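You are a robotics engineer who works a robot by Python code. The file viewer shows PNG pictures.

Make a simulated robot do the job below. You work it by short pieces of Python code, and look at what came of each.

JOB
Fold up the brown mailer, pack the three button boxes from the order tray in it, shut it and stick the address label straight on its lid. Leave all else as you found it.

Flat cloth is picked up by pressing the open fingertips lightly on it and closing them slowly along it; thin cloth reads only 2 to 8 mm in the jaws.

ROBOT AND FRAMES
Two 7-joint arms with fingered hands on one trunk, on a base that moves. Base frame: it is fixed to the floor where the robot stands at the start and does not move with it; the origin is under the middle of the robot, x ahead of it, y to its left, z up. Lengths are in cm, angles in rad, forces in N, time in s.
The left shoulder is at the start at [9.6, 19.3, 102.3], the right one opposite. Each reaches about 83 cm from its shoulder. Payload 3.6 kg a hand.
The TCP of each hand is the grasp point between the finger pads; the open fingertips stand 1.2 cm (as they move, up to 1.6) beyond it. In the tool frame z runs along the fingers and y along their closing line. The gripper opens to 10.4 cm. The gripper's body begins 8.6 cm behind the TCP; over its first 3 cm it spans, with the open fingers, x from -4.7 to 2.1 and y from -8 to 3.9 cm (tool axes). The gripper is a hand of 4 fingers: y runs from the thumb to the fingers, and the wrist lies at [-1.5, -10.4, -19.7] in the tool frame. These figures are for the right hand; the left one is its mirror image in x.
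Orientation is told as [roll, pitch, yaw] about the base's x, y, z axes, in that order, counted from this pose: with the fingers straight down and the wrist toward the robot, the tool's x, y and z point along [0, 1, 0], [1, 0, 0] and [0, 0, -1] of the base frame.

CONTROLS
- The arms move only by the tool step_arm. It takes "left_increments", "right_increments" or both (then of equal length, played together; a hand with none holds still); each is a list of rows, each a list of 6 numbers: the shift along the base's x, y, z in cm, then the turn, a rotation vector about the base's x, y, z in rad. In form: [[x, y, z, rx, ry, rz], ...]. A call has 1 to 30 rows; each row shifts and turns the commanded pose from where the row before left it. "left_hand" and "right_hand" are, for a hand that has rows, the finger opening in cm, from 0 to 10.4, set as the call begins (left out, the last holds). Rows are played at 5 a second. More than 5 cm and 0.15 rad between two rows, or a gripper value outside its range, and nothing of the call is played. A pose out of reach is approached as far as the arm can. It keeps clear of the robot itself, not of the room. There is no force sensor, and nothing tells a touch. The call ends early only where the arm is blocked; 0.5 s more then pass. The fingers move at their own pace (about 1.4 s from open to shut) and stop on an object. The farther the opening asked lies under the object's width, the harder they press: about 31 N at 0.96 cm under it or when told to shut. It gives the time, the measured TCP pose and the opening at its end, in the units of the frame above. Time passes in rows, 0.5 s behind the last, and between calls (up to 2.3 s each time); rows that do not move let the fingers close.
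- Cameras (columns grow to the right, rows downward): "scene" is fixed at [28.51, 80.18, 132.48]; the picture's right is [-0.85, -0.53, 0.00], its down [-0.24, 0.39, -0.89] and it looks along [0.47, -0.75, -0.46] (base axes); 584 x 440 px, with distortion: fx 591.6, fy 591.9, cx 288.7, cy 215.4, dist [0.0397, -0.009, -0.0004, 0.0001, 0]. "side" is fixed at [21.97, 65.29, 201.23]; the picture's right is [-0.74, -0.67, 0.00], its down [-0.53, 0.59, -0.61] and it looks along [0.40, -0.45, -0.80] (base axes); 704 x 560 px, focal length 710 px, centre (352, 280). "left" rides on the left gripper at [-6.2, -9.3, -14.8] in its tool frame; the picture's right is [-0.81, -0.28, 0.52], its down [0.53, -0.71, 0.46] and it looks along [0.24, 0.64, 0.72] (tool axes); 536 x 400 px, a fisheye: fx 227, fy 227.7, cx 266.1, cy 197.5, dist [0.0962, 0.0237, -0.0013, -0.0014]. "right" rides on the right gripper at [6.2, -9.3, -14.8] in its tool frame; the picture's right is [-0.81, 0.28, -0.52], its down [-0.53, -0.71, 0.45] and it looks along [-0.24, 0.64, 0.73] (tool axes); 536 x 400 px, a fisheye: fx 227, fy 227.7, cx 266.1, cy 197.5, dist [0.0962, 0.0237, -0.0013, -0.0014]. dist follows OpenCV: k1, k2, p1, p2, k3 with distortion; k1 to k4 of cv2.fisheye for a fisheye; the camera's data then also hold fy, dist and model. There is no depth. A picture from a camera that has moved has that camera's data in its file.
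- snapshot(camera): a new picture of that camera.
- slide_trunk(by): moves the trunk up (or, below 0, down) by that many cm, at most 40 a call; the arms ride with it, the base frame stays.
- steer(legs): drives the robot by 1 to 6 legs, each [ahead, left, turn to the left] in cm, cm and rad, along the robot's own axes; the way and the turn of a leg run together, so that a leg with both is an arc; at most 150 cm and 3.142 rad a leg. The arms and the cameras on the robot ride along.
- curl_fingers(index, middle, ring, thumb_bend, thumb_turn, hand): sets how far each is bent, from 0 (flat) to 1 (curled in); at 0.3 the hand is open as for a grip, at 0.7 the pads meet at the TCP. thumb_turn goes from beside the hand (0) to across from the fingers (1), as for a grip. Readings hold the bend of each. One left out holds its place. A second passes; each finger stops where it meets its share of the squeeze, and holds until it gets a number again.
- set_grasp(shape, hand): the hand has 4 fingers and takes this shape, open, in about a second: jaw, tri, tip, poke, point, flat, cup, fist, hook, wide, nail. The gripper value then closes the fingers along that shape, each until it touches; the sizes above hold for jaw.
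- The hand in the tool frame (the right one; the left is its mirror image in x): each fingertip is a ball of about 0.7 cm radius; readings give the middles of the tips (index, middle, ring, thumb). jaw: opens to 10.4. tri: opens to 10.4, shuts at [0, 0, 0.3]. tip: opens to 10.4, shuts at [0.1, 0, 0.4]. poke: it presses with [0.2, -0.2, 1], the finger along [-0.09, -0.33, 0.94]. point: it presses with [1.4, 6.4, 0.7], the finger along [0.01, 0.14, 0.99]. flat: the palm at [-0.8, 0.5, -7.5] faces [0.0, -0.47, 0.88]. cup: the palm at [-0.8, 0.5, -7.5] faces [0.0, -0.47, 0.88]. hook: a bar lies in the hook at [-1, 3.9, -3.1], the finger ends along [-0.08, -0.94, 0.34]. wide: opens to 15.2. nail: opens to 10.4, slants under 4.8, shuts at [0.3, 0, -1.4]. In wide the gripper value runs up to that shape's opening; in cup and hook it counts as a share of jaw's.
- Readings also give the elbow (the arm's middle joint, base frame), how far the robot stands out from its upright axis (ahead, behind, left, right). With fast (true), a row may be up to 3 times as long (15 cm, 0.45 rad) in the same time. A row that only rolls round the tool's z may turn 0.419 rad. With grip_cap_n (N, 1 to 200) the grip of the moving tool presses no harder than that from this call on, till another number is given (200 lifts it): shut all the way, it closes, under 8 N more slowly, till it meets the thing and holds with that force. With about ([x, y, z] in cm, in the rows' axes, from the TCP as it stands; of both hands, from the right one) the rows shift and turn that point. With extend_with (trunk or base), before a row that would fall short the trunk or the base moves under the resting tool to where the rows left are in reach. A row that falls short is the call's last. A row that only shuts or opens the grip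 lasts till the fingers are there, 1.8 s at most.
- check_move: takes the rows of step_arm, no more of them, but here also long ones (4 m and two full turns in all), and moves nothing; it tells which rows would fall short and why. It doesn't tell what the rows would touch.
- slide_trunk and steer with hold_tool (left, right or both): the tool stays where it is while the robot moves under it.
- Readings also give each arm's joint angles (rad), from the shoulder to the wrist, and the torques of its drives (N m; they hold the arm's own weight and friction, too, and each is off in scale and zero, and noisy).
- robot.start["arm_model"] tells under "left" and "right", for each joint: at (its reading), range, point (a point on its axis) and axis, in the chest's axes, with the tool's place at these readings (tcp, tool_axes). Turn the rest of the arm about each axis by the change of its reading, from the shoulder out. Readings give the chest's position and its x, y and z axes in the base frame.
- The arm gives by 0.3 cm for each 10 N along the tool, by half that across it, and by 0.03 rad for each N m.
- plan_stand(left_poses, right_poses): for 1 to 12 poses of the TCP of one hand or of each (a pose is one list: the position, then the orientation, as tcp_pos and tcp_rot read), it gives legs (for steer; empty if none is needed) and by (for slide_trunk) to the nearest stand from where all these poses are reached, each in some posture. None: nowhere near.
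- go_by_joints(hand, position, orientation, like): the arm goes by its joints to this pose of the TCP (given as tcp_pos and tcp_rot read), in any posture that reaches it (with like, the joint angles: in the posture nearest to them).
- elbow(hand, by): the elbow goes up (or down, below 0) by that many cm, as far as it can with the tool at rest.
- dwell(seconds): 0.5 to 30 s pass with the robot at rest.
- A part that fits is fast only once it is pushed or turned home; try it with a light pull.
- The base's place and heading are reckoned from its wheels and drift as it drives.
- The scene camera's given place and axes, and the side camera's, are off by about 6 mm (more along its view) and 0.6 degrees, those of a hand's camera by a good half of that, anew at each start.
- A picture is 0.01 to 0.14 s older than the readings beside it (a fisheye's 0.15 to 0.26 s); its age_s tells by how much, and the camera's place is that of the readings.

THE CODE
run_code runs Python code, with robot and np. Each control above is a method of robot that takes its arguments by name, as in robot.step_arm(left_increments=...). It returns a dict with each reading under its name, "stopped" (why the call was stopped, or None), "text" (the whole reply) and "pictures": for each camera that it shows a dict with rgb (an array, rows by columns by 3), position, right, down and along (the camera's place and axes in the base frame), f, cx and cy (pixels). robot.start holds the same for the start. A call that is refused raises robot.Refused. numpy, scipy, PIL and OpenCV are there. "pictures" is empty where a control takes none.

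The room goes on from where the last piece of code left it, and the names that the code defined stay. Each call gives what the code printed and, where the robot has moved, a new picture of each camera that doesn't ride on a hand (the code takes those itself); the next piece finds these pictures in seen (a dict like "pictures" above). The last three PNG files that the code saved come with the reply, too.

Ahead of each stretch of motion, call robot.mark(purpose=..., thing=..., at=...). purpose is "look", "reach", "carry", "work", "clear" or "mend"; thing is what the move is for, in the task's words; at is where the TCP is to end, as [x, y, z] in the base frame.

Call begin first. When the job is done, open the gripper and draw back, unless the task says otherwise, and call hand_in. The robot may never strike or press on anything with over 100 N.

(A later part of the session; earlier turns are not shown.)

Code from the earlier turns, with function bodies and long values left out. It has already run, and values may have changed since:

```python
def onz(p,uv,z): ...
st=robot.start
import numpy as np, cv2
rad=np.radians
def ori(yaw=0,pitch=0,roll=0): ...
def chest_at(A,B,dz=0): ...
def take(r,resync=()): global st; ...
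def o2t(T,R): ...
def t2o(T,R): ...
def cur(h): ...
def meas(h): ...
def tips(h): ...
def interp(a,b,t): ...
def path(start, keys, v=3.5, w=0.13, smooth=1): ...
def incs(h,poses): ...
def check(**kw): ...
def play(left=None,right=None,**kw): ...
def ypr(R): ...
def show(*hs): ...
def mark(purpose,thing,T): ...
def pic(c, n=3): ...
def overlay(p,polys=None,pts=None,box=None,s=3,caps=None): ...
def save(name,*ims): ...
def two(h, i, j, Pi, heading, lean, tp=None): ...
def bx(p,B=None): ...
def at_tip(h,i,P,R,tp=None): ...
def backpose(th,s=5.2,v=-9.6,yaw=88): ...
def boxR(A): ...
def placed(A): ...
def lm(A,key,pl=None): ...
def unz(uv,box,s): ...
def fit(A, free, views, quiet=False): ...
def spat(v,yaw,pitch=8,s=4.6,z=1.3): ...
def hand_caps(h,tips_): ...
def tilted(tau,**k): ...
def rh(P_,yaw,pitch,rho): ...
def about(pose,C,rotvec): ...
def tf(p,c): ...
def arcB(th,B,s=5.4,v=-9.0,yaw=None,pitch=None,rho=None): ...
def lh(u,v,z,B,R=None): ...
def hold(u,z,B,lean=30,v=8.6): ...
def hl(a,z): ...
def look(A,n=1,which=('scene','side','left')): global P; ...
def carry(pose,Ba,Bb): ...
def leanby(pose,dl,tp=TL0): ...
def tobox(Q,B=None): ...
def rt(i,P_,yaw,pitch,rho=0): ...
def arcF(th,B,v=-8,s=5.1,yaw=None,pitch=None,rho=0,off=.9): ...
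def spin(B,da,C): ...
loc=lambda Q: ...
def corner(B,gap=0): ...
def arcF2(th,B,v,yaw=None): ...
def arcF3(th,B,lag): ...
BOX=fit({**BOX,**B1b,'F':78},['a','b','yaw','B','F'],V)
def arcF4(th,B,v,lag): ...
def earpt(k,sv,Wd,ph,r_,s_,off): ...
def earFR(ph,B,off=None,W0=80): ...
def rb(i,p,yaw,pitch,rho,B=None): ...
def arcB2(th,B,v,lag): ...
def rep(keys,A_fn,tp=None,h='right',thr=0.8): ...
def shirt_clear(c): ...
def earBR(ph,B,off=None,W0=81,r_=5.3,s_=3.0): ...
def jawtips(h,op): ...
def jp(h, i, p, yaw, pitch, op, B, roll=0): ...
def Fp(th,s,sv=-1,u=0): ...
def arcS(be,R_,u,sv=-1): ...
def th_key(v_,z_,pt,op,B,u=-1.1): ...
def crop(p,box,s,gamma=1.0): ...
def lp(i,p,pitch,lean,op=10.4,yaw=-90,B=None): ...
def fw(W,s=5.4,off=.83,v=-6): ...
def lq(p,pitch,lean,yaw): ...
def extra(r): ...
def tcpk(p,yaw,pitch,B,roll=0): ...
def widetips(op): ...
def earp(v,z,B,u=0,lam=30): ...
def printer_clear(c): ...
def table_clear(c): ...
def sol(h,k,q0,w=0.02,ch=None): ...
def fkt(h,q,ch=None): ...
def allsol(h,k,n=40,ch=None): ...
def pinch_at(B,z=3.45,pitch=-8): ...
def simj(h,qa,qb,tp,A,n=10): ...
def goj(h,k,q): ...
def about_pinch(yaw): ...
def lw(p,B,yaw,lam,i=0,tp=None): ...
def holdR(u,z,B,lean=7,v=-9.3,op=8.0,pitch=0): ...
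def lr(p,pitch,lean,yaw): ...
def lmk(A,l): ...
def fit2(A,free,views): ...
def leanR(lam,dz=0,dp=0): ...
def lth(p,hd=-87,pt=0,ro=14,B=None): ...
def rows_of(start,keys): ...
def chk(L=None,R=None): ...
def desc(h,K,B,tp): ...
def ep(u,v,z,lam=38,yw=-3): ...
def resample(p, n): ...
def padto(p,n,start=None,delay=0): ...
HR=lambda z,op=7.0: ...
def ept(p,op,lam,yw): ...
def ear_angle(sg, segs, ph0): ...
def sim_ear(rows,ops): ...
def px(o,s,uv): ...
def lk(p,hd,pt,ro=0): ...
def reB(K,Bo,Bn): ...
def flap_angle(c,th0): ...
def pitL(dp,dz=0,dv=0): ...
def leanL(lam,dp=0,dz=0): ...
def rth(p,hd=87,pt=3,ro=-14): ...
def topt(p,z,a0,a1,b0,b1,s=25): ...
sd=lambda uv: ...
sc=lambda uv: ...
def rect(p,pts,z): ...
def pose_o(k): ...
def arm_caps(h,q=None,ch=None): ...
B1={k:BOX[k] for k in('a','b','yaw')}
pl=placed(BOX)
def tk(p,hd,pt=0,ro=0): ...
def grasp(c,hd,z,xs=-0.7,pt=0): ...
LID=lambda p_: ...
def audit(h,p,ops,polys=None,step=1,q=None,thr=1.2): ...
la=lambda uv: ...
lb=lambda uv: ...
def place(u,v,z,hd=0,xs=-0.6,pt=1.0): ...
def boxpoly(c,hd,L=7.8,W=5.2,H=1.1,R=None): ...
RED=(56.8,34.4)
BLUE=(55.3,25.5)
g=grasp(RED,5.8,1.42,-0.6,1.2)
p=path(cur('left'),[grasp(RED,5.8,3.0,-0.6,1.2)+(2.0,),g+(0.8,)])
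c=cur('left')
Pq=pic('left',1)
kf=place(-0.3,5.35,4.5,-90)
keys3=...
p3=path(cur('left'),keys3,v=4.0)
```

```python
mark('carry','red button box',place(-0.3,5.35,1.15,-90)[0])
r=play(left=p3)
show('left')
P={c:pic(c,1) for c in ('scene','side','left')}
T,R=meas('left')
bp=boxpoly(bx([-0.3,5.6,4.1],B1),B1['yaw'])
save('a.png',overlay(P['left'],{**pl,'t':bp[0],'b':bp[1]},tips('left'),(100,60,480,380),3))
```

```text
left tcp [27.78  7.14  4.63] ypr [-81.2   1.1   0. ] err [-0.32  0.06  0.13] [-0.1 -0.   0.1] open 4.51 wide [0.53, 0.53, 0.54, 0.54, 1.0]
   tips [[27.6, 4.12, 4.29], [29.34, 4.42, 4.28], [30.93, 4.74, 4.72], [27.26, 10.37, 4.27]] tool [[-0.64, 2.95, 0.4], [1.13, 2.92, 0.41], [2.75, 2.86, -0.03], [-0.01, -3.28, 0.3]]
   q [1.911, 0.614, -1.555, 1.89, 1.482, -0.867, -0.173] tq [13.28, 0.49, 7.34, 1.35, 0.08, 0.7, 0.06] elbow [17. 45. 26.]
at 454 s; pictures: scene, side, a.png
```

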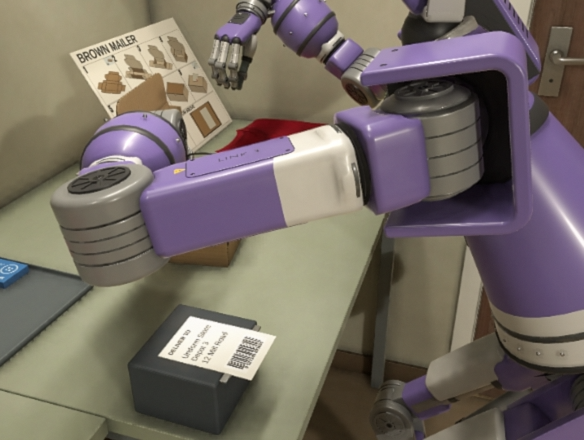

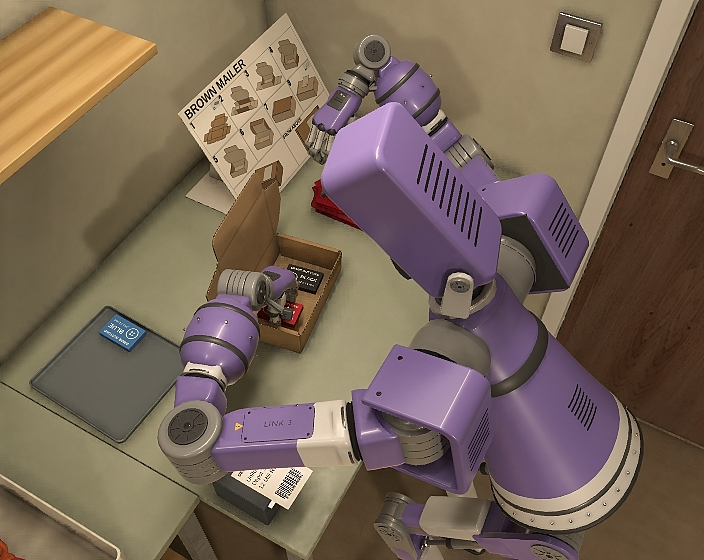

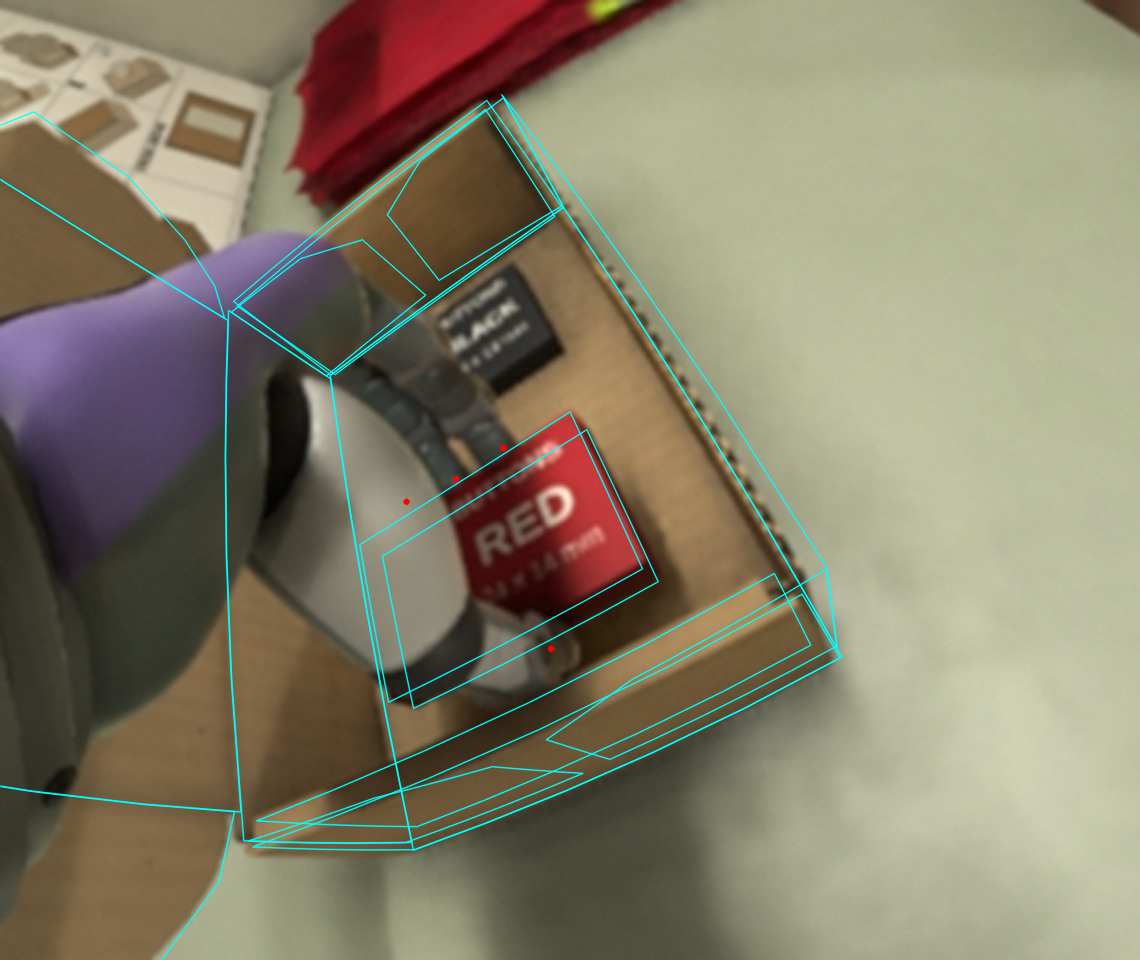

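```python
PredL=P['left']
p=path(cur('left'),[place(-0.2,5.35,2.0,-90)+(1.4,),place(-0.2,5.35,1.13,-90)+(0.5,)])
r=play(left=p); show('left')
c=cur('left')
gb=grasp(BLUE,-2.4,1.42,-0.6,1.2)
keys=[place(-0.2,5.2,4.0,-90)+(2.5,),place(-0.3,5.3,9.0,-90),tcpk([-1.5,9,10.8],-82,-2,B1),tcpk([-2.2,17.5,11.0],-55,-5,B1),tk([32,26,11],-25,-5),tk([43,27.5,10],-6,-2),grasp(BLUE,-2.4,7.0,-0.6,1.2)]
p=path(c,keys,v=4.0); print(len(p))
ops=[5.9]*6+[7.5]+[9.4]*(len(p)-7)
q=audit('left',p,ops,step=1)
q=audit('left',path(p[-1],[gb]),9.4,q=q)
```

```text
left tcp [28.12  7.08  1.33] ypr [-81.1   1.    0. ] err [-0.07 -0.02  0.2 ] [0.  0.  0.2] open 4.52 wide [0.54, 0.54, 0.54, 0.54, 1.0]
   tips [[27.89, 4.15, 0.97], [29.69, 4.36, 0.97], [31.28, 4.68, 1.41], [27.6, 10.31, 0.98]] tool [[-0.68, 2.85, 0.41], [1.13, 2.92, 0.41], [2.75, 2.86, -0.03], [-0.01, -3.28, 0.3]]
   q [1.848, 0.599, -1.578, 1.85, 1.431, -0.824, -0.199] tq [11.05, 0.22, 5.27, 0.85, 0.03, 0.49, -0.09] elbow [17. 44. 24.]
22
0 [28.2  7.1  1.5] {('index2', 'base'): 0.3, ('middle2', 'base'): -0.0, ('ring2', 'base'): 0.6, ('thumb1', 'iL'): 0.8, ('thumb2', 'base'): 0.2, ('thumb2', 'iL'): 0.8} (9.5, 'bulge') elb [17. 44. 24.] [ 1.85  0.59 -1.57  1.84  1.44 -0.83 -0.21] 0.0
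1 [28.2  7.   2.6] {('middle2', 'base'): 1.1, ('thumb2', 'iL'): 0.8} (10.4, 'bulge') elb [17. 44. 25.] [ 1.87  0.59 -1.56  1.85  1.46 -0.85 -0.2 ] 0.0
2 [28.2  7.   4.3] {('thumb2', 'iL'): 0.9} (11.6, 'bulge') elb [17. 45. 26.] [ 1.9   0.6  -1.55  1.86  1.48 -0.87 -0.19] 0.0
3 [28.2  7.   6.5] {('thumb2', 'iL'): 0.9} (13.2, 'elbow') elb [17. 45. 27.] [ 1.94  0.6  -1.52  1.88  1.52 -0.91 -0.17] 0.0
4 [28.   7.5  8.6] {('thumb2', 'iL'): 1.1} (14.3, 'elbow') elb [17. 45. 28.] [ 1.98  0.62 -1.51  1.91  1.54 -0.94 -0.13] 0.0
5 [27.5  8.8  9.9] {} (15.4, 'elbow') elb [16. 46. 29.] [ 2.01  0.66 -1.5   1.97  1.52 -0.97 -0.05] 0.0
6 [27.  10.7 10.6] {} (16.3, 'elbow') elb [16. 48. 30.] [ 2.04  0.71 -1.5   2.03  1.48 -1.    0.07] 0.0
7 [26.5 12.7 10.9] {} (14.9, 'thumb2') elb [14. 49. 30.] [ 2.05  0.78 -1.5   2.11  1.42 -1.02  0.2 ] 0.0
8 [26.  14.7 10.9] {} (13.0, 'thumb2') elb [13. 51. 30.] [ 2.05  0.84 -1.51  2.17  1.36 -1.05  0.34] 0.0
9 [25.5 16.8 11. ] {} (11.2, 'thumb2') elb [12. 52. 30.] [ 2.06  0.9  -1.51  2.24  1.31 -1.09  0.47] 0.0
10 [25.7 19.  11. ] {} (9.6, 'thumb2') elb [10. 53. 31.] [ 2.06  0.96 -1.51  2.27  1.27 -1.12  0.56] 0.0
11 [27.3 21.3 11. ] {('ring1', 'dL'): 0.9, ('ring2', 'dL'): 1.0} (8.3, 'thumb2') elb [ 9. 54. 31.] [ 2.06  1.   -1.5   2.24  1.24 -1.14  0.62] 0.0
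12 [29.7 23.6 11. ] {} (7.7, 'thumb2') elb [ 9. 55. 31.] [ 2.06  1.03 -1.5   2.18  1.22 -1.15  0.66] 0.0
13 [32.3 25.5 10.9] {} (8.5, 'thumb2') elb [ 9. 55. 31.] [ 2.06  1.02 -1.5   2.1   1.2  -1.16  0.71] 0.0
14 [35.7 26.5 10.7] {} (10.8, 'thumb2') elb [10. 54. 30.] [ 2.06  0.98 -1.51  1.99  1.15 -1.16  0.77] 0.0
15 [39.3 27.  10.3] {} (13.9, 'thumb2') elb [12. 52. 30.] [ 2.05  0.91 -1.51  1.87  1.1  -1.16  0.83] 0.0
16 [42.9 27.2  9.9] {} (16.9, 'bulge') elb [13. 51. 30.] [ 2.04  0.84 -1.52  1.73  1.07 -1.15  0.87] 0.0
17 [46.1 26.9  9.2] {} (16.5, 'elbow') elb [15. 49. 30.] [ 2.03  0.76 -1.52  1.59  1.05 -1.12  0.86] 0.0
18 [49.1 26.2  8.5] {} (15.7, 'elbow') elb [16. 46. 29.] [ 2.02  0.67 -1.52  1.44  1.04 -1.08  0.82] 0.0
19 [52.2 25.6  7.8] {} (15.1, 'elbow') elb [18. 44. 29.] [ 2.01  0.57 -1.52  1.26  1.05 -1.03  0.77] 0.0
20 [54.5 25.1  7.2] {} (14.7, 'elbow') elb [19. 42. 28.] [ 2.    0.49 -1.52  1.12  1.06 -0.99  0.72] 0.0
21 [55.3 24.9  7. ] {} (14.6, 'elbow') elb [19. 41. 28.] [ 2.    0.46 -1.51  1.06  1.07 -0.97  0.7 ] 0.0
0 [55.3 24.9  6.3] {} (14.3, 'elbow') elb [19. 41. 28.] [ 1.99  0.46 -1.52  1.05  1.06 -0.96  0.7 ] 0.0
1 [55.3 24.9  4.2] {} (13.3, 'elbow') elb [19. 40. 27.] [ 1.96  0.45 -1.53  1.03  1.04 -0.92  0.71] 0.0
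2 [55.3 24.9  2.1] {} (12.3, 'elbow') elb [19. 40. 26.] [ 1.92  0.44 -1.54  1.01  1.03 -0.88  0.71] 0.0
3 [55.3 24.9  1.4] {} (12.0, 'elbow') elb [19. 40. 26.] [ 1.91  0.43 -1.54  0.99  1.02 -0.87  0.71] 0.0
at 456 s; pictures: scene, side
```

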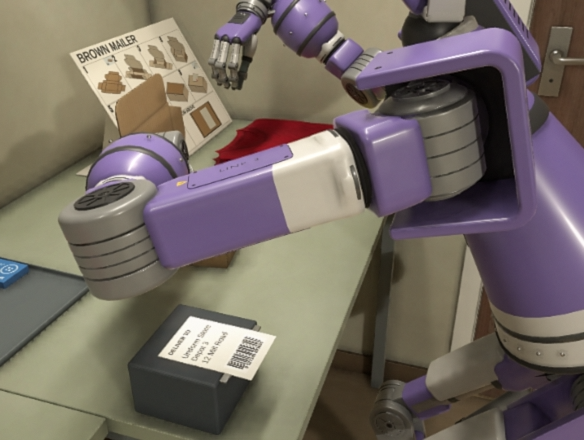

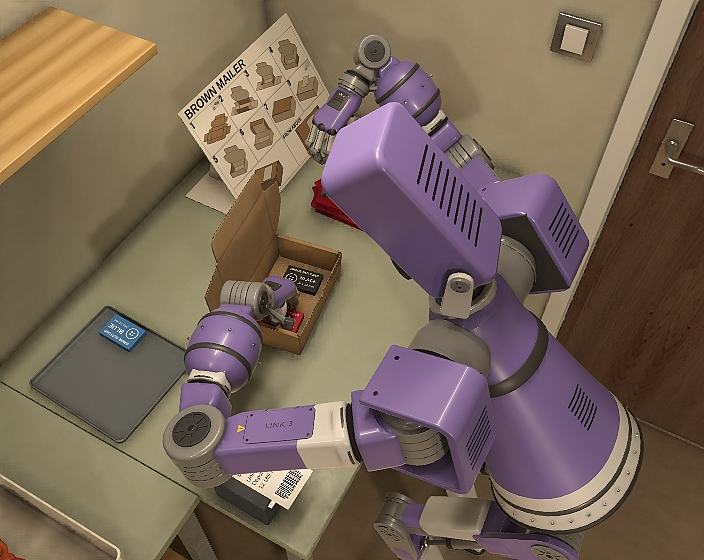

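```python
P={c:pic(c,2) for c in ('scene','side','left')}
save('a.png',overlay(P['side'],pl,tips('left'),(180,160,380,380),5))
save('b.png',overlay(P['scene'],pl,None,(70,70,300,290),4))
save('c.png',overlay(P['left'],pl,tips('left'),(0,0,536,400),2))
```

```text
at 456 s; pictures: a.png, b.png, c.png
```

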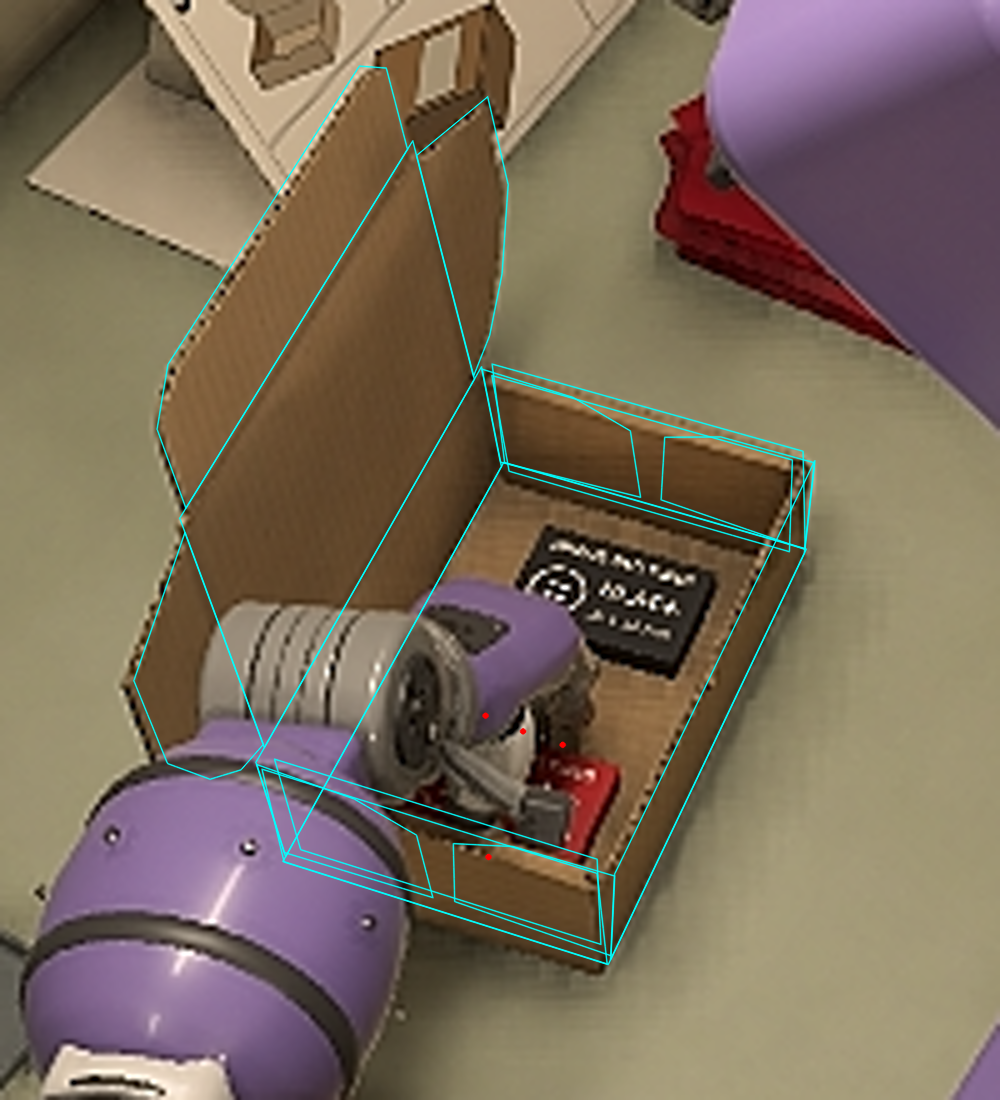

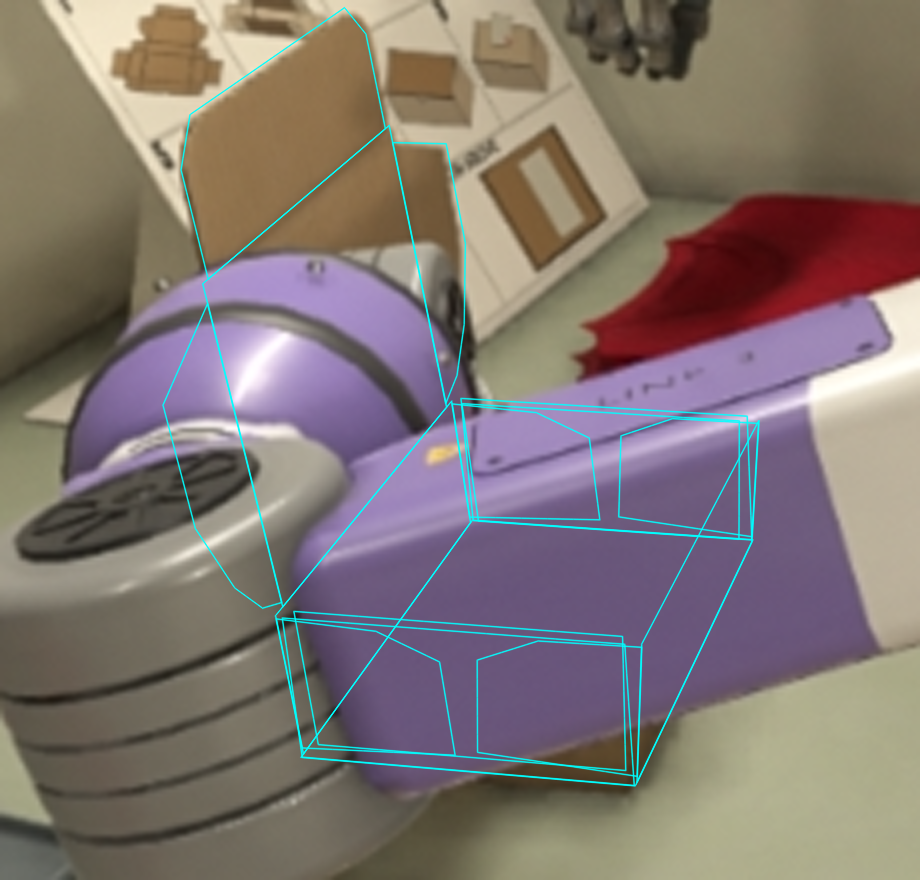

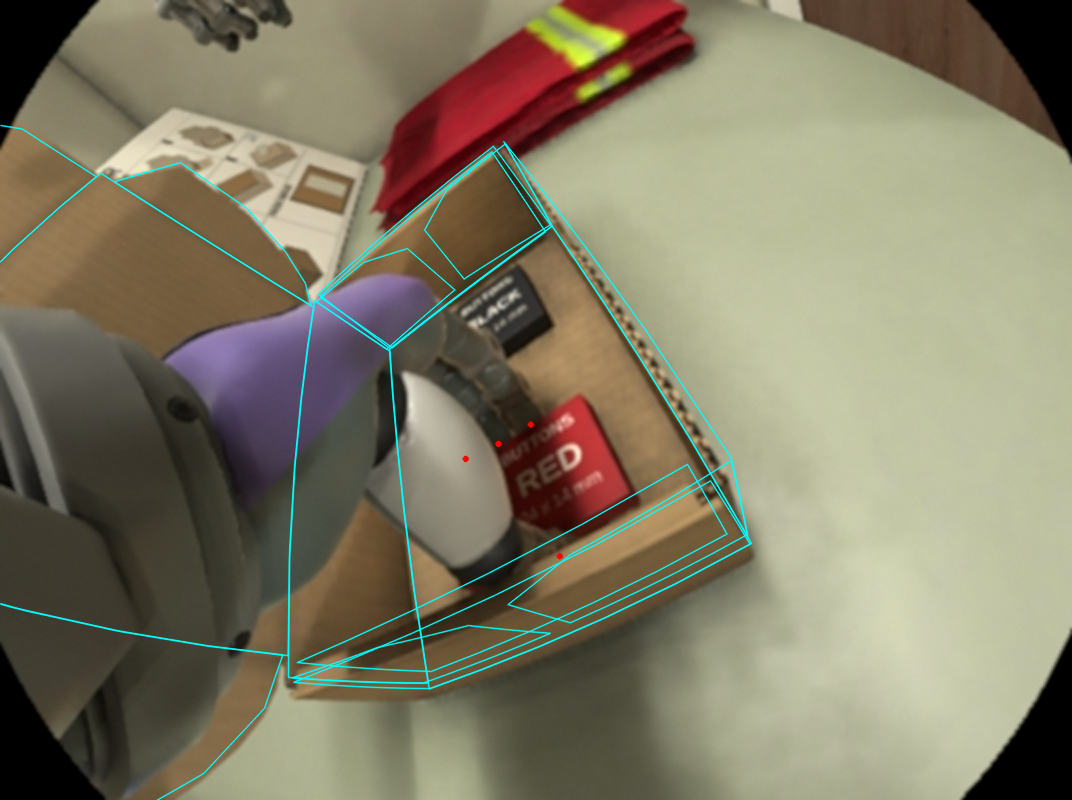

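```python
c=cur('left')
c1=place(-0.2,5.15,1.2,-90)
keys=[place(-0.2,5.1,4.0,-90)+(2.5,),place(-0.3,5.2,9.0,-90),tcpk([-1.5,9,10.8],-82,-2,B1),tcpk([-2.4,18,11.0],-55,-5,B1),tk([31.5,26.5,11],-25,-5),tk([43,27.5,10],-6,-2),grasp(BLUE,-2.4,7.0,-0.6,1.2)]
p=path(c1,keys,v=4.0); print(len(p))
mark('clear','red button box',p[12][0])
r=play(left=[c1,c1]+p[:13],left_hand=5.8)
mark('reach','blue button box',gb[0])
r=play(left=p[13:],left_hand=9.4)
show('left')
P={c:pic(c,3) for c in ('scene','side','left')}
save('a.png',topt(P['left'],1.5,46,66,19,42,40))
save('b.png',overlay(P['scene'],pl,None,(100,70,300,280),5))
save('c.png',overlay(P['side'],pl,None,(180,160,380,360),5))
```

```text
22
left tcp [55.   24.86  7.11] ypr [-2.4  1.  -0.2] err [-0.28 -0.04  0.11] [-0.2  0.2 -0. ] open 9.38 wide [0.34, 0.34, 0.34, 0.33, 0.98]
   tips [[60.36, 24.03, 6.85], [60.43, 25.74, 6.8], [60.6, 27.42, 7.08], [49.51, 25.05, 6.68]] tool [[-0.6, 5.39, 0.36], [1.11, 5.38, 0.4], [2.79, 5.49, 0.12], [-0.04, -5.5, 0.34]]
   q [2.007, 0.482, -1.517, 1.094, 1.066, -0.983, 0.712] tq [16.17, 0.86, 6.23, 1.17, -0.27, 0.75, 0.02] elbow [19. 41. 29.]
at 461 s; pictures: scene, side, a.png, b.png, c.png
```

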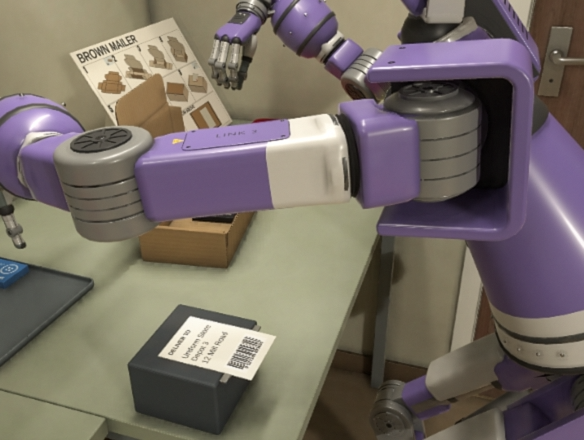

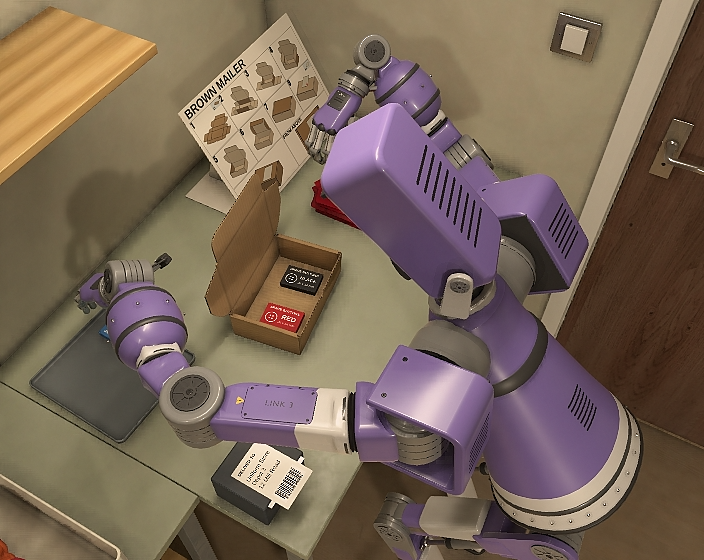

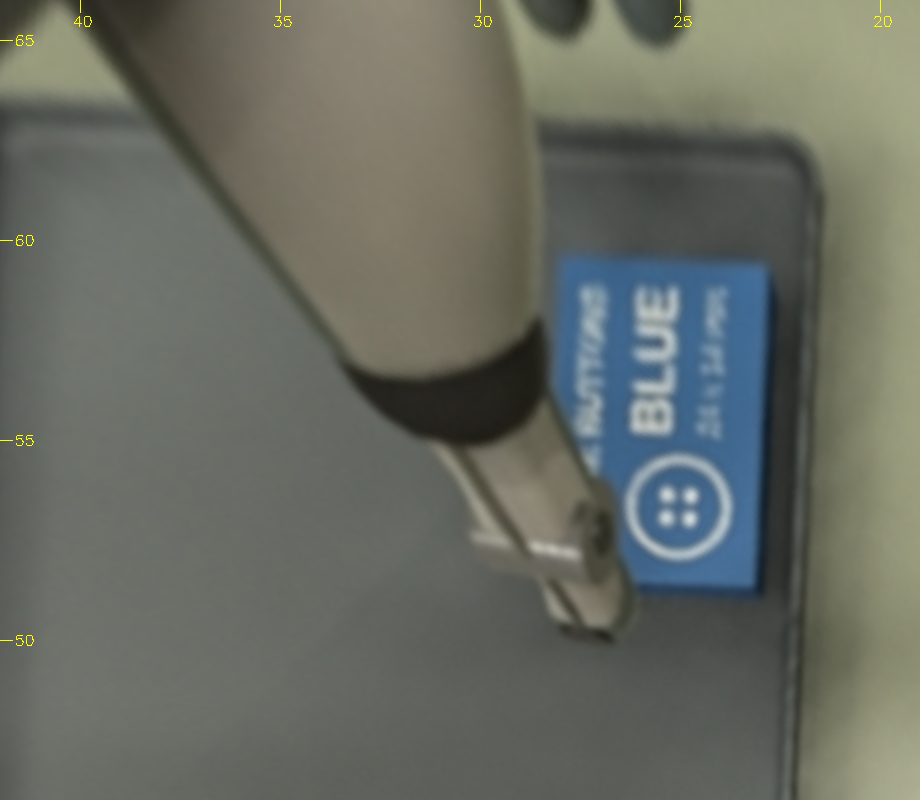

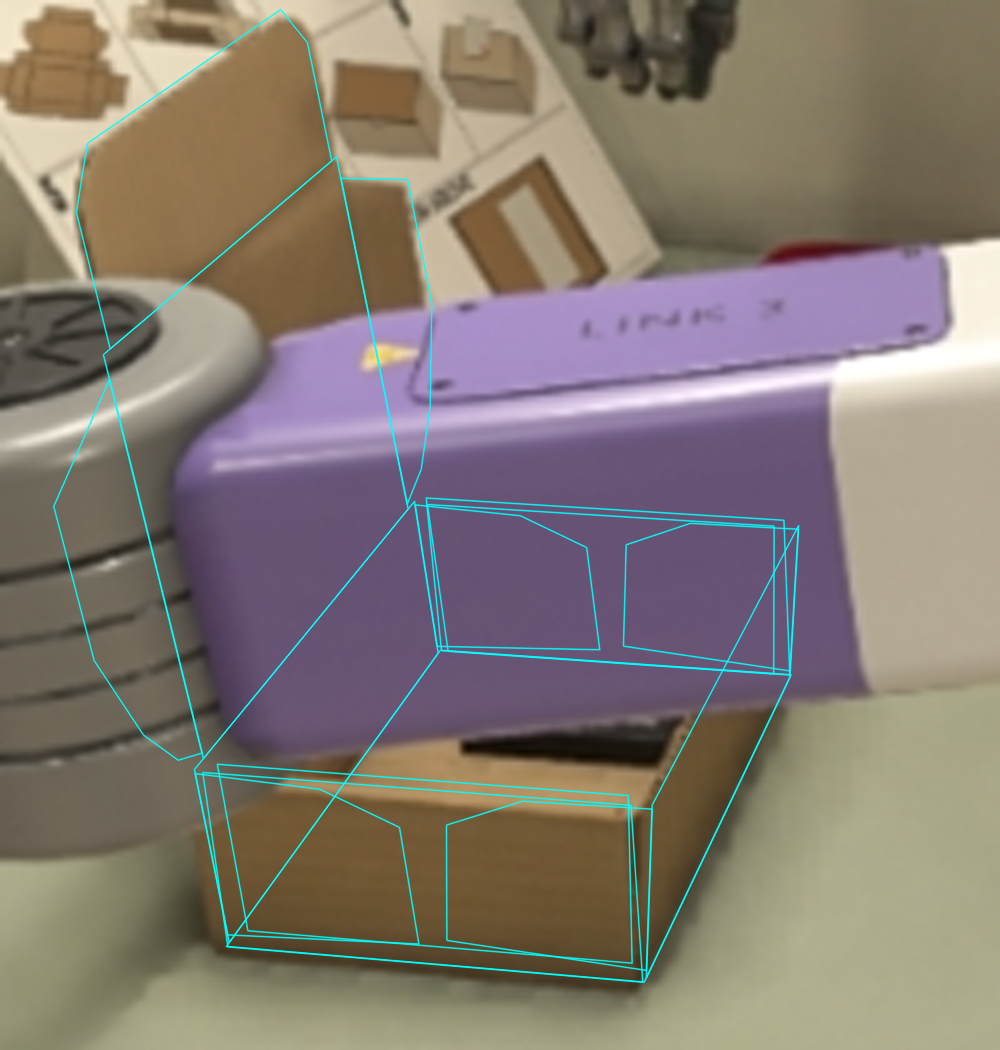

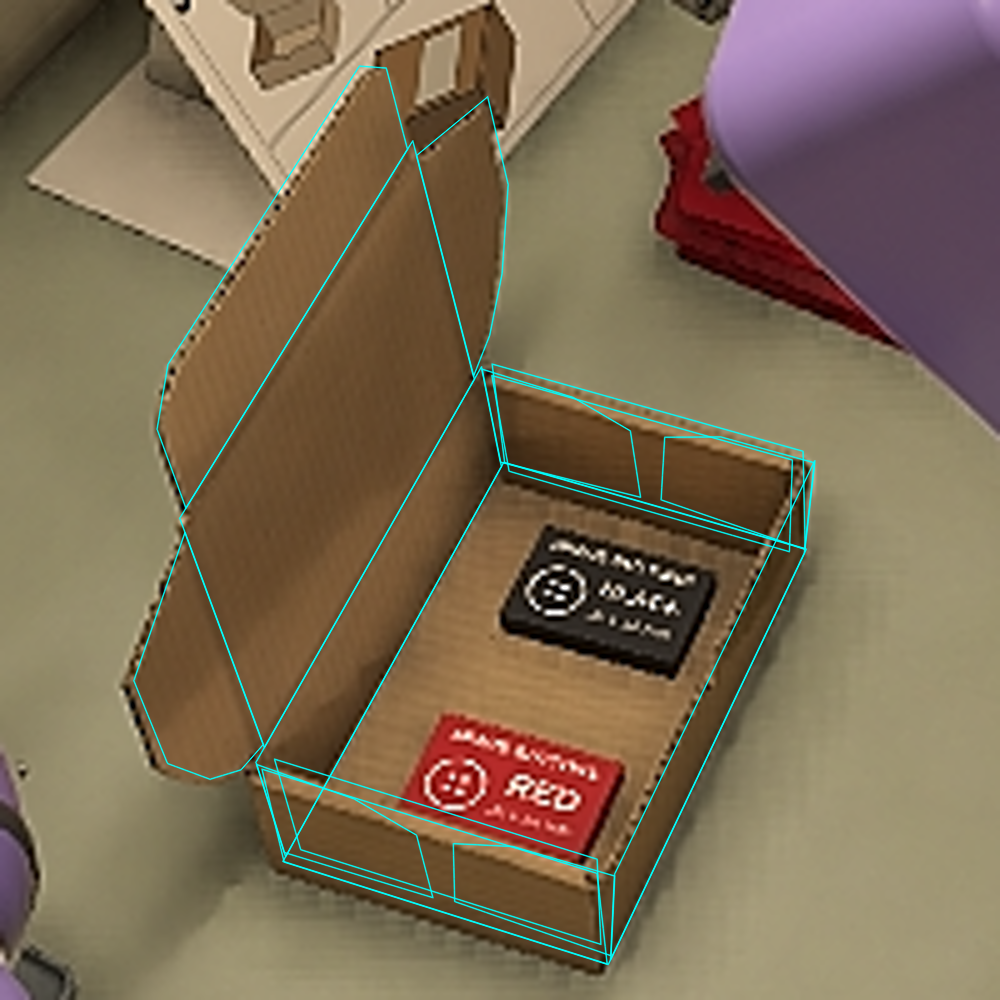

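```python
o=(180,160)
for nm,uv in (('black',[(546,526),(716,573),(676,664),(501,617)]),('red',[(443,712),(624,765)])):
    X=onz(P['side'],px(o,5,uv),1.25); print(nm,np.round([tobox(x,B1) for x in X],2))
print(BOX,B1)
save('a.png',crop(P['side'],(190,160,350,365),6,0.7))
save('b.png',topt(P['side'],1.25,18,44,-14,18,30))
```

```text
black [[ 3.52 -7.73  1.25]
 [-4.33 -7.84  1.25]
 [-4.53 -2.77  1.25]
 [ 3.36 -2.53  1.25]]
red [[ 3.64  2.84  1.25]
 [-4.44  2.75  1.25]]
{'a': 29.8, 'b': 1.93, 'yaw': 8.75, 'B': 87, 'lid': -2.5, 'dR': 3, 'eBR': 90, 'F': 85, 'eFR': 90, 'oR': 90, 'iR': 180, 'eBL': 89, 'dL': 3, 'eFL': 89, 'oL': 90, 'iL': 180} {'a': 29.8, 'b': 1.93, 'yaw': 8.75}
at 461 s; pictures: a.png, b.png
```

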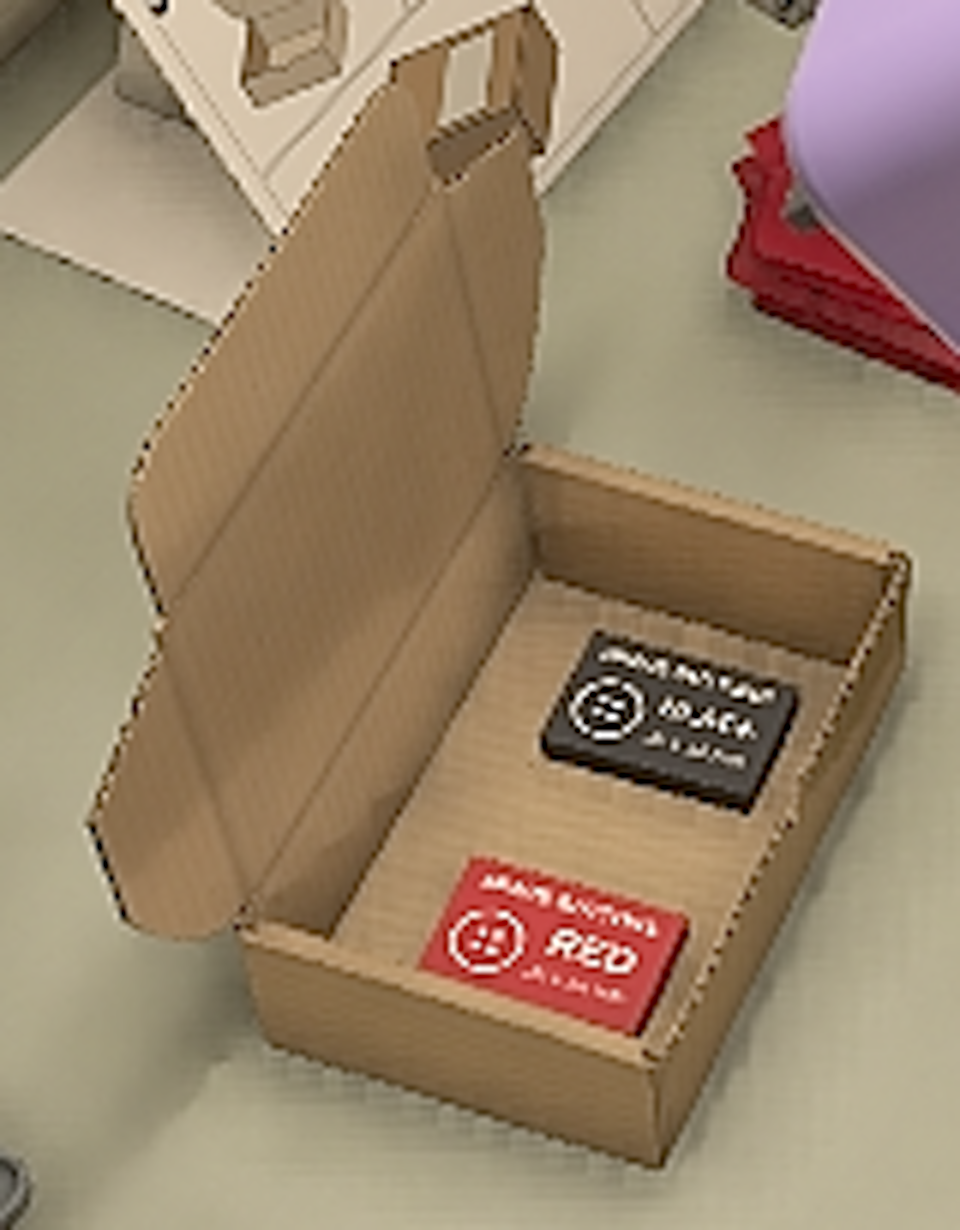

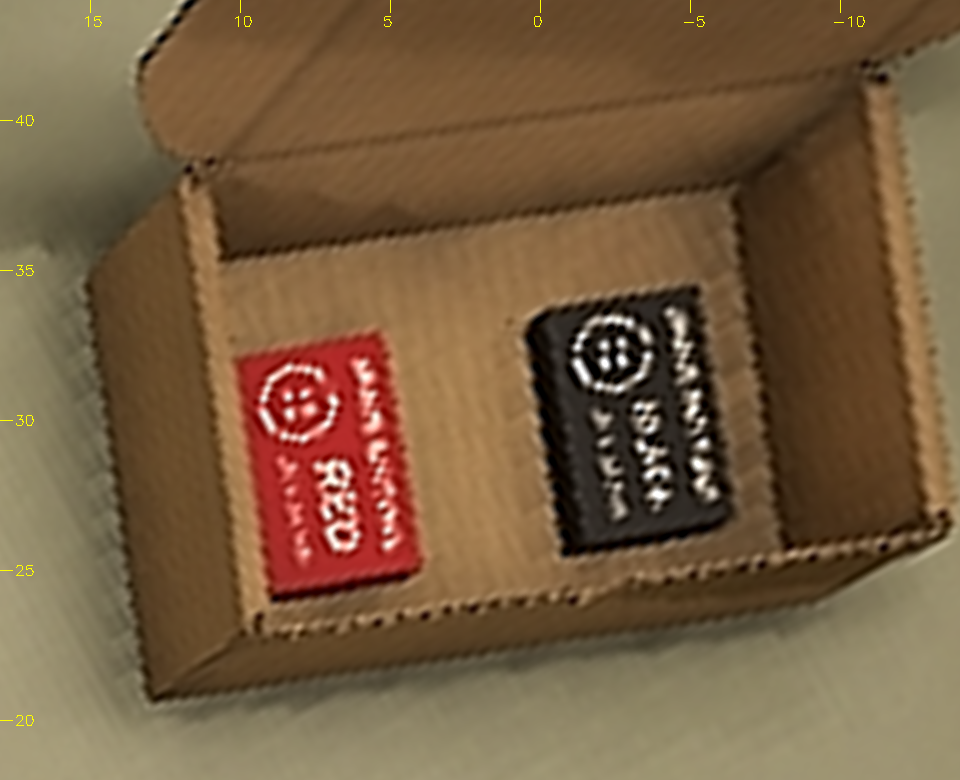

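```python
BLUE=(55.42,25.45)
gb=grasp(BLUE,-2.4,1.45,-0.6,1.2)
p=path(cur('left'),[grasp(BLUE,-2.4,3.0,-0.6,1.2)+(2.0,),gb+(0.8,)])
r=play(left=p); show('left')
c=cur('left')
r=play(left=[c],left_hand=0,grip_cap_n=12)
show('left')
Pq=pic('left',2)
save('a.png',topt(Pq,1.5,46,66,19,36,45))
```

```text
left tcp [55.24 24.82  1.49] ypr [-2.3  1.2 -0.2] err [-0.16 -0.03  0.04] [-0.2  0.   0.1] open 9.38 wide [0.34, 0.34, 0.34, 0.33, 0.98]
   tips [[60.6, 23.99, 1.25], [60.66, 25.7, 1.2], [60.84, 27.38, 1.48], [49.75, 25.0, 1.04]] tool [[-0.6, 5.39, 0.36], [1.11, 5.38, 0.4], [2.79, 5.49, 0.12], [-0.04, -5.5, 0.34]]
   q [1.922, 0.443, -1.552, 1.012, 1.026, -0.869, 0.726] tq [16.18, 0.56, 5.43, 0.91, -0.36, 0.72, 0.08] elbow [19. 40. 26.]
left tcp [55.23 24.84  1.5 ] ypr [-2.3  1.2 -0.2] err [-0.16 -0.01  0.05] [-0.2  0.   0.1] open 7.48 wide [0.42, 0.42, 0.42, 0.41, 0.99]
   tips [[59.54, 24.08, 1.2], [59.55, 25.78, 1.12], [59.65, 27.38, 1.55], [50.58, 24.93, 1.06]] tool [[-0.58, 4.33, 0.39], [1.12, 4.27, 0.47], [2.72, 4.31, 0.03], [-0.1, -4.66, 0.34]]
   q [1.922, 0.443, -1.552, 1.012, 1.026, -0.869, 0.726] tq [16.76, 0.41, 5.78, 0.89, -0.19, 0.64, -0.03] elbow [19. 40. 26.]
at 465 s; pictures: scene, side, a.png
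```

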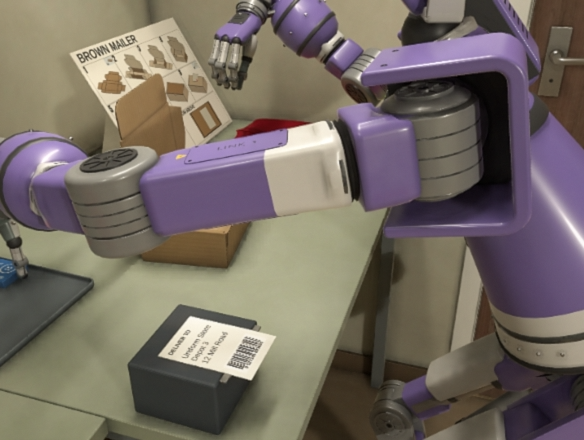

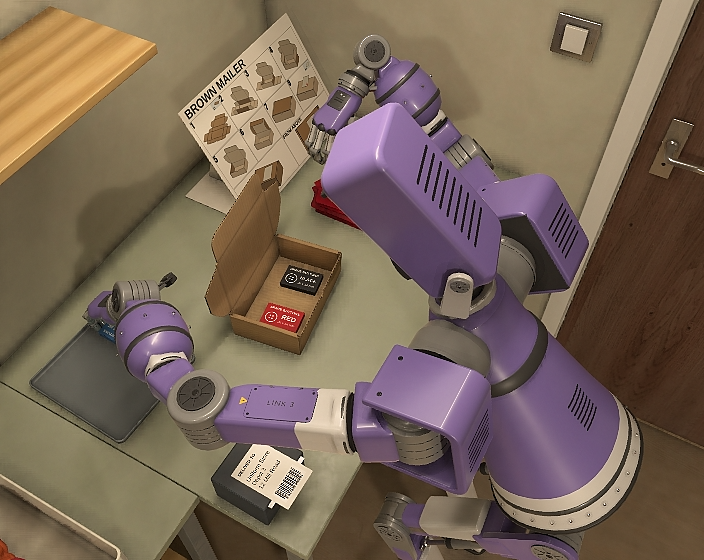

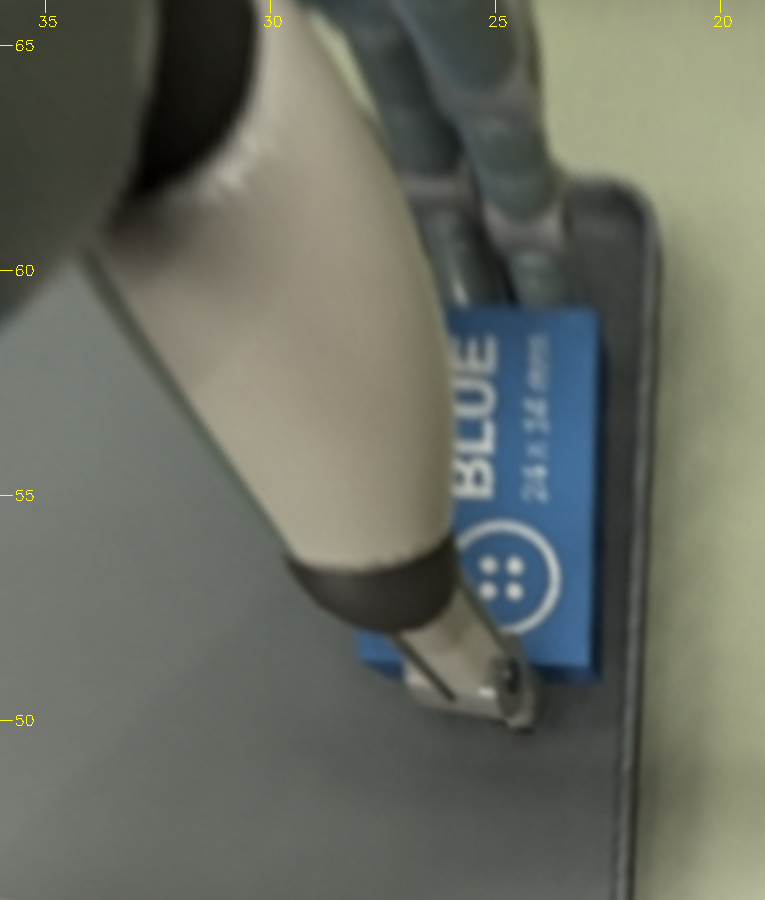

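```python
from scipy.spatial.transform import Rotation as Rot
uax=np.array([np.cos(rad(B1['yaw'])),np.sin(rad(B1['yaw'])),0])
def edgek(u,ve,ze,rho):
    Rr=Rot.from_rotvec(uax*rad(rho)).as_matrix(); R0=ori(B1['yaw']+0.3,1.0,0)
    off=R0[:,0]*1.97+np.array([0,0,1.15])
    return bx([u,ve,ze],B1)+Rr@off,Rr@R0
print(ypr(edgek(0,0,0,15)[1]),tobox(edgek(0,0,0,15)[0],B1))
keys=[grasp(BLUE,-2.4,5.0,-0.6,1.2)+(2.5,),tk([44,29.5,9.5],8,-2),tk([31.5,27.5,11],14,-6),tcpk([-2.0,18.3,11.0],3,-6,B1),tcpk([-1.5,6.5,10.8],0,-4,B1),edgek(-0.3,-1.9,7.0,10),edgek(-0.3,-1.9,2.5,15)+(2.0,)]
p=path(cur('left'),keys,v=4.0); print(len(p))
Atmp=dict(BOX); Atmp.update(a=29.7,b=2.55,F=88)
q=audit('left',p,7.5,placed(Atmp),step=1)
p2=path(p[-1],[edgek(-0.3,-1.95,0.3,15)+(0.9,),edgek(-0.3,-3.1,0.28,14)+(0.6,),edgek(-0.3,-3.0,0.12,0)+(0.6,)],smooth=0)
print(len(p2)); q=audit('left',p2,7.5,placed(Atmp),q=q)
print(chk(p,None))
```

```text
[ 8.8  1.  15. ] [-0.01031485  1.60520589  1.62068123]
23
0 [55.4 24.9  1.9] {} (12.4, 'elbow') elb [19. 40. 26.] [ 1.93  0.44 -1.55  1.    1.03 -0.87  0.72] 0.0
1 [55.4 24.9  3.2] {} (13.0, 'elbow') elb [19. 40. 27.] [ 1.95  0.45 -1.55  1.02  1.04 -0.9   0.72] 0.0
2 [54.7 25.1  4.8] {} (13.9, 'elbow') elb [19. 41. 27.] [ 1.97  0.48 -1.54  1.1   1.04 -0.95  0.75] 0.0
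3 [52.5 26.   6.1] {} (14.6, 'elbow') elb [18. 44. 28.] [ 1.99  0.56 -1.55  1.25  1.01 -1.02  0.85] 0.0
4 [49.7 27.2  7.2] {} (15.4, 'elbow') elb [17. 46. 29.] [ 2.01  0.66 -1.55  1.42  0.98 -1.1   0.96] 0.0
5 [46.8 28.3  8.4] {} (16.3, 'elbow') elb [15. 48. 29.] [ 2.03  0.74 -1.54  1.57  0.97 -1.18  1.04] 0.0
6 [43.9 29.1  9.3] {} (16.8, 'bulge') elb [14. 50. 30.] [ 2.05  0.81 -1.54  1.71  0.97 -1.26  1.13] 0.0
7 [40.9 29.   9.9] {} (16.1, 'thumb2') elb [13. 51. 30.] [ 2.06  0.86 -1.54  1.83  0.98 -1.33  1.21] 0.0
8 [37.8 28.5 10.2] {} (13.5, 'thumb2') elb [12. 52. 31.] [ 2.07  0.9  -1.53  1.96  0.98 -1.41  1.3 ] 0.0
9 [34.6 28.  10.6] {} (11.1, 'thumb2') elb [11. 53. 31.] [ 2.07  0.93 -1.53  2.07  1.   -1.48  1.39] 0.0
10 [31.7 27.  10.9] {} (9.5, 'thumb2') elb [11. 53. 31.] [ 2.08  0.94 -1.52  2.18  1.01 -1.54  1.48] 0.0
11 [29.3 24.9 11. ] {} (9.7, 'thumb2') elb [12. 52. 31.] [ 2.08  0.9  -1.52  2.26  1.02 -1.61  1.57] 0.0
12 [27.2 22.3 11. ] {} (11.2, 'thumb2') elb [14. 50. 31.] [ 2.08  0.83 -1.52  2.32  1.02 -1.67  1.67] 0.0
13 [25.8 19.4 11. ] {} (12.9, 'ring2') elb [15. 48. 31.] [ 2.08  0.73 -1.53  2.34  1.03 -1.72  1.76] 0.0
14 [25.8 15.9 10.9] {} (15.6, 'ring2') elb [18. 45. 31.] [ 2.08  0.6  -1.53  2.29  1.02 -1.76  1.82] 0.0
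15 [26.6 12.  10.9] {} (17.0, 'elbow') elb [19. 41. 31.] [ 2.08  0.47 -1.54  2.2   1.01 -1.77  1.84] 0.0
16 [27.4  8.3 10.5] {} (17.0, 'elbow') elb [21. 37. 31.] [ 2.09  0.33 -1.56  2.09  0.99 -1.79  1.84] 0.0
17 [28.4  4.9  9.6] {} (17.1, 'elbow') elb [21. 32. 31.] [ 2.09  0.18 -1.61  1.94  0.96 -1.82  1.83] 0.0
18 [29.2  2.5  8.4] {} (17.3, 'elbow') elb [22. 28. 30.] [ 2.09  0.05 -1.66  1.8   0.94 -1.84  1.8 ] 0.0
19 [29.5  1.7  7. ] {} (17.2, 'elbow') elb [21. 26. 30.] [ 2.08 -0.01 -1.69  1.73  0.93 -1.84  1.79] 0.0
20 [29.5  1.6  5.6] {} (16.7, 'elbow') elb [21. 25. 29.] [ 2.06 -0.03 -1.72  1.69  0.91 -1.83  1.78] 0.0
21 [29.5  1.6  4.5] {} (16.4, 'elbow') elb [21. 25. 29.] [ 2.04 -0.05 -1.75  1.66  0.9  -1.83  1.77] 0.0
22 [29.5  1.6  4.1] {} (16.3, 'elbow') elb [21. 25. 29.] [ 2.04 -0.06 -1.75  1.65  0.9  -1.82  1.77] 0.0
7
0 [29.5  1.6  3.4] {('middle1', 'B'): 1.2, ('middle1', 'lid'): 1.2} (16.0, 'elbow') elb [21. 25. 28.] [ 2.03 -0.06 -1.77  1.65  0.89 -1.81  1.78] 0.0
1 [29.5  1.6  2.7] {('middle1', 'B'): 1.1, ('middle1', 'lid'): 1.2, ('middle2', 'B'): 1.2} (15.6, 'elbow') elb [21. 25. 28.] [ 2.02 -0.06 -1.78  1.64  0.88 -1.8   1.78] 0.0
2 [29.5  1.5  1.9] {('index2', 'base'): 0.6, ('middle1', 'B'): 1.1, ('middle2', 'base'): 0.8, ('middle2', 'B'): 1.2, ('thumb2', 'base'): 0.6} (15.3, 'elbow') elb [21. 25. 27.] [ 2.   -0.06 -1.79  1.63  0.87 -1.79  1.79] 0.0
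3 [29.6  1.   1.9] {('index2', 'base'): 0.6, ('middle1', 'B'): 1.1, ('middle2', 'base'): 0.7, ('middle2', 'B'): 1.2, ('thumb2', 'base'): 0.6} (15.3, 'elbow') elb [21. 24. 27.] [ 2.   -0.08 -1.79  1.61  0.87 -1.79  1.78] 0.0
4 [29.7  0.4  1.9] {('index2', 'base'): 0.6, ('middle1', 'B'): 1.1, ('middle2', 'base'): 0.7, ('middle2', 'B'): 1.1, ('thumb2', 'base'): 0.6} (15.4, 'elbow') elb [21. 24. 27.] [ 2.   -0.09 -1.78  1.6   0.86 -1.78  1.78] 0.0
5 [29.7  0.6  1.6] {('index2', 'base'): 0.4, ('middle1', 'B'): 1.0, ('middle2', 'base'): 0.3, ('middle2', 'B'): 1.1, ('ring2', 'base'): 1.1, ('thumb2', 'base'): 0.3} (14.0, 'elbow') elb [21. 26. 27.] [ 1.98 -0.   -1.77  1.7   0.81 -1.72  1.86] 0.0
6 [29.6  0.9  1.3] {('index2', 'base'): 0.1, ('middle1', 'B'): 1.0, ('middle2', 'base'): -0.2, ('middle2', 'B'): 1.1, ('ring2', 'base'): 0.4, ('thumb2', 'base'): -0.0} (12.6, 'elbow') elb [21. 29. 26.] [ 1.95  0.08 -1.76  1.8   0.74 -1.65  1.93] 0.0
['every row is in reach']
at 465 s; pictures: scene, side
```

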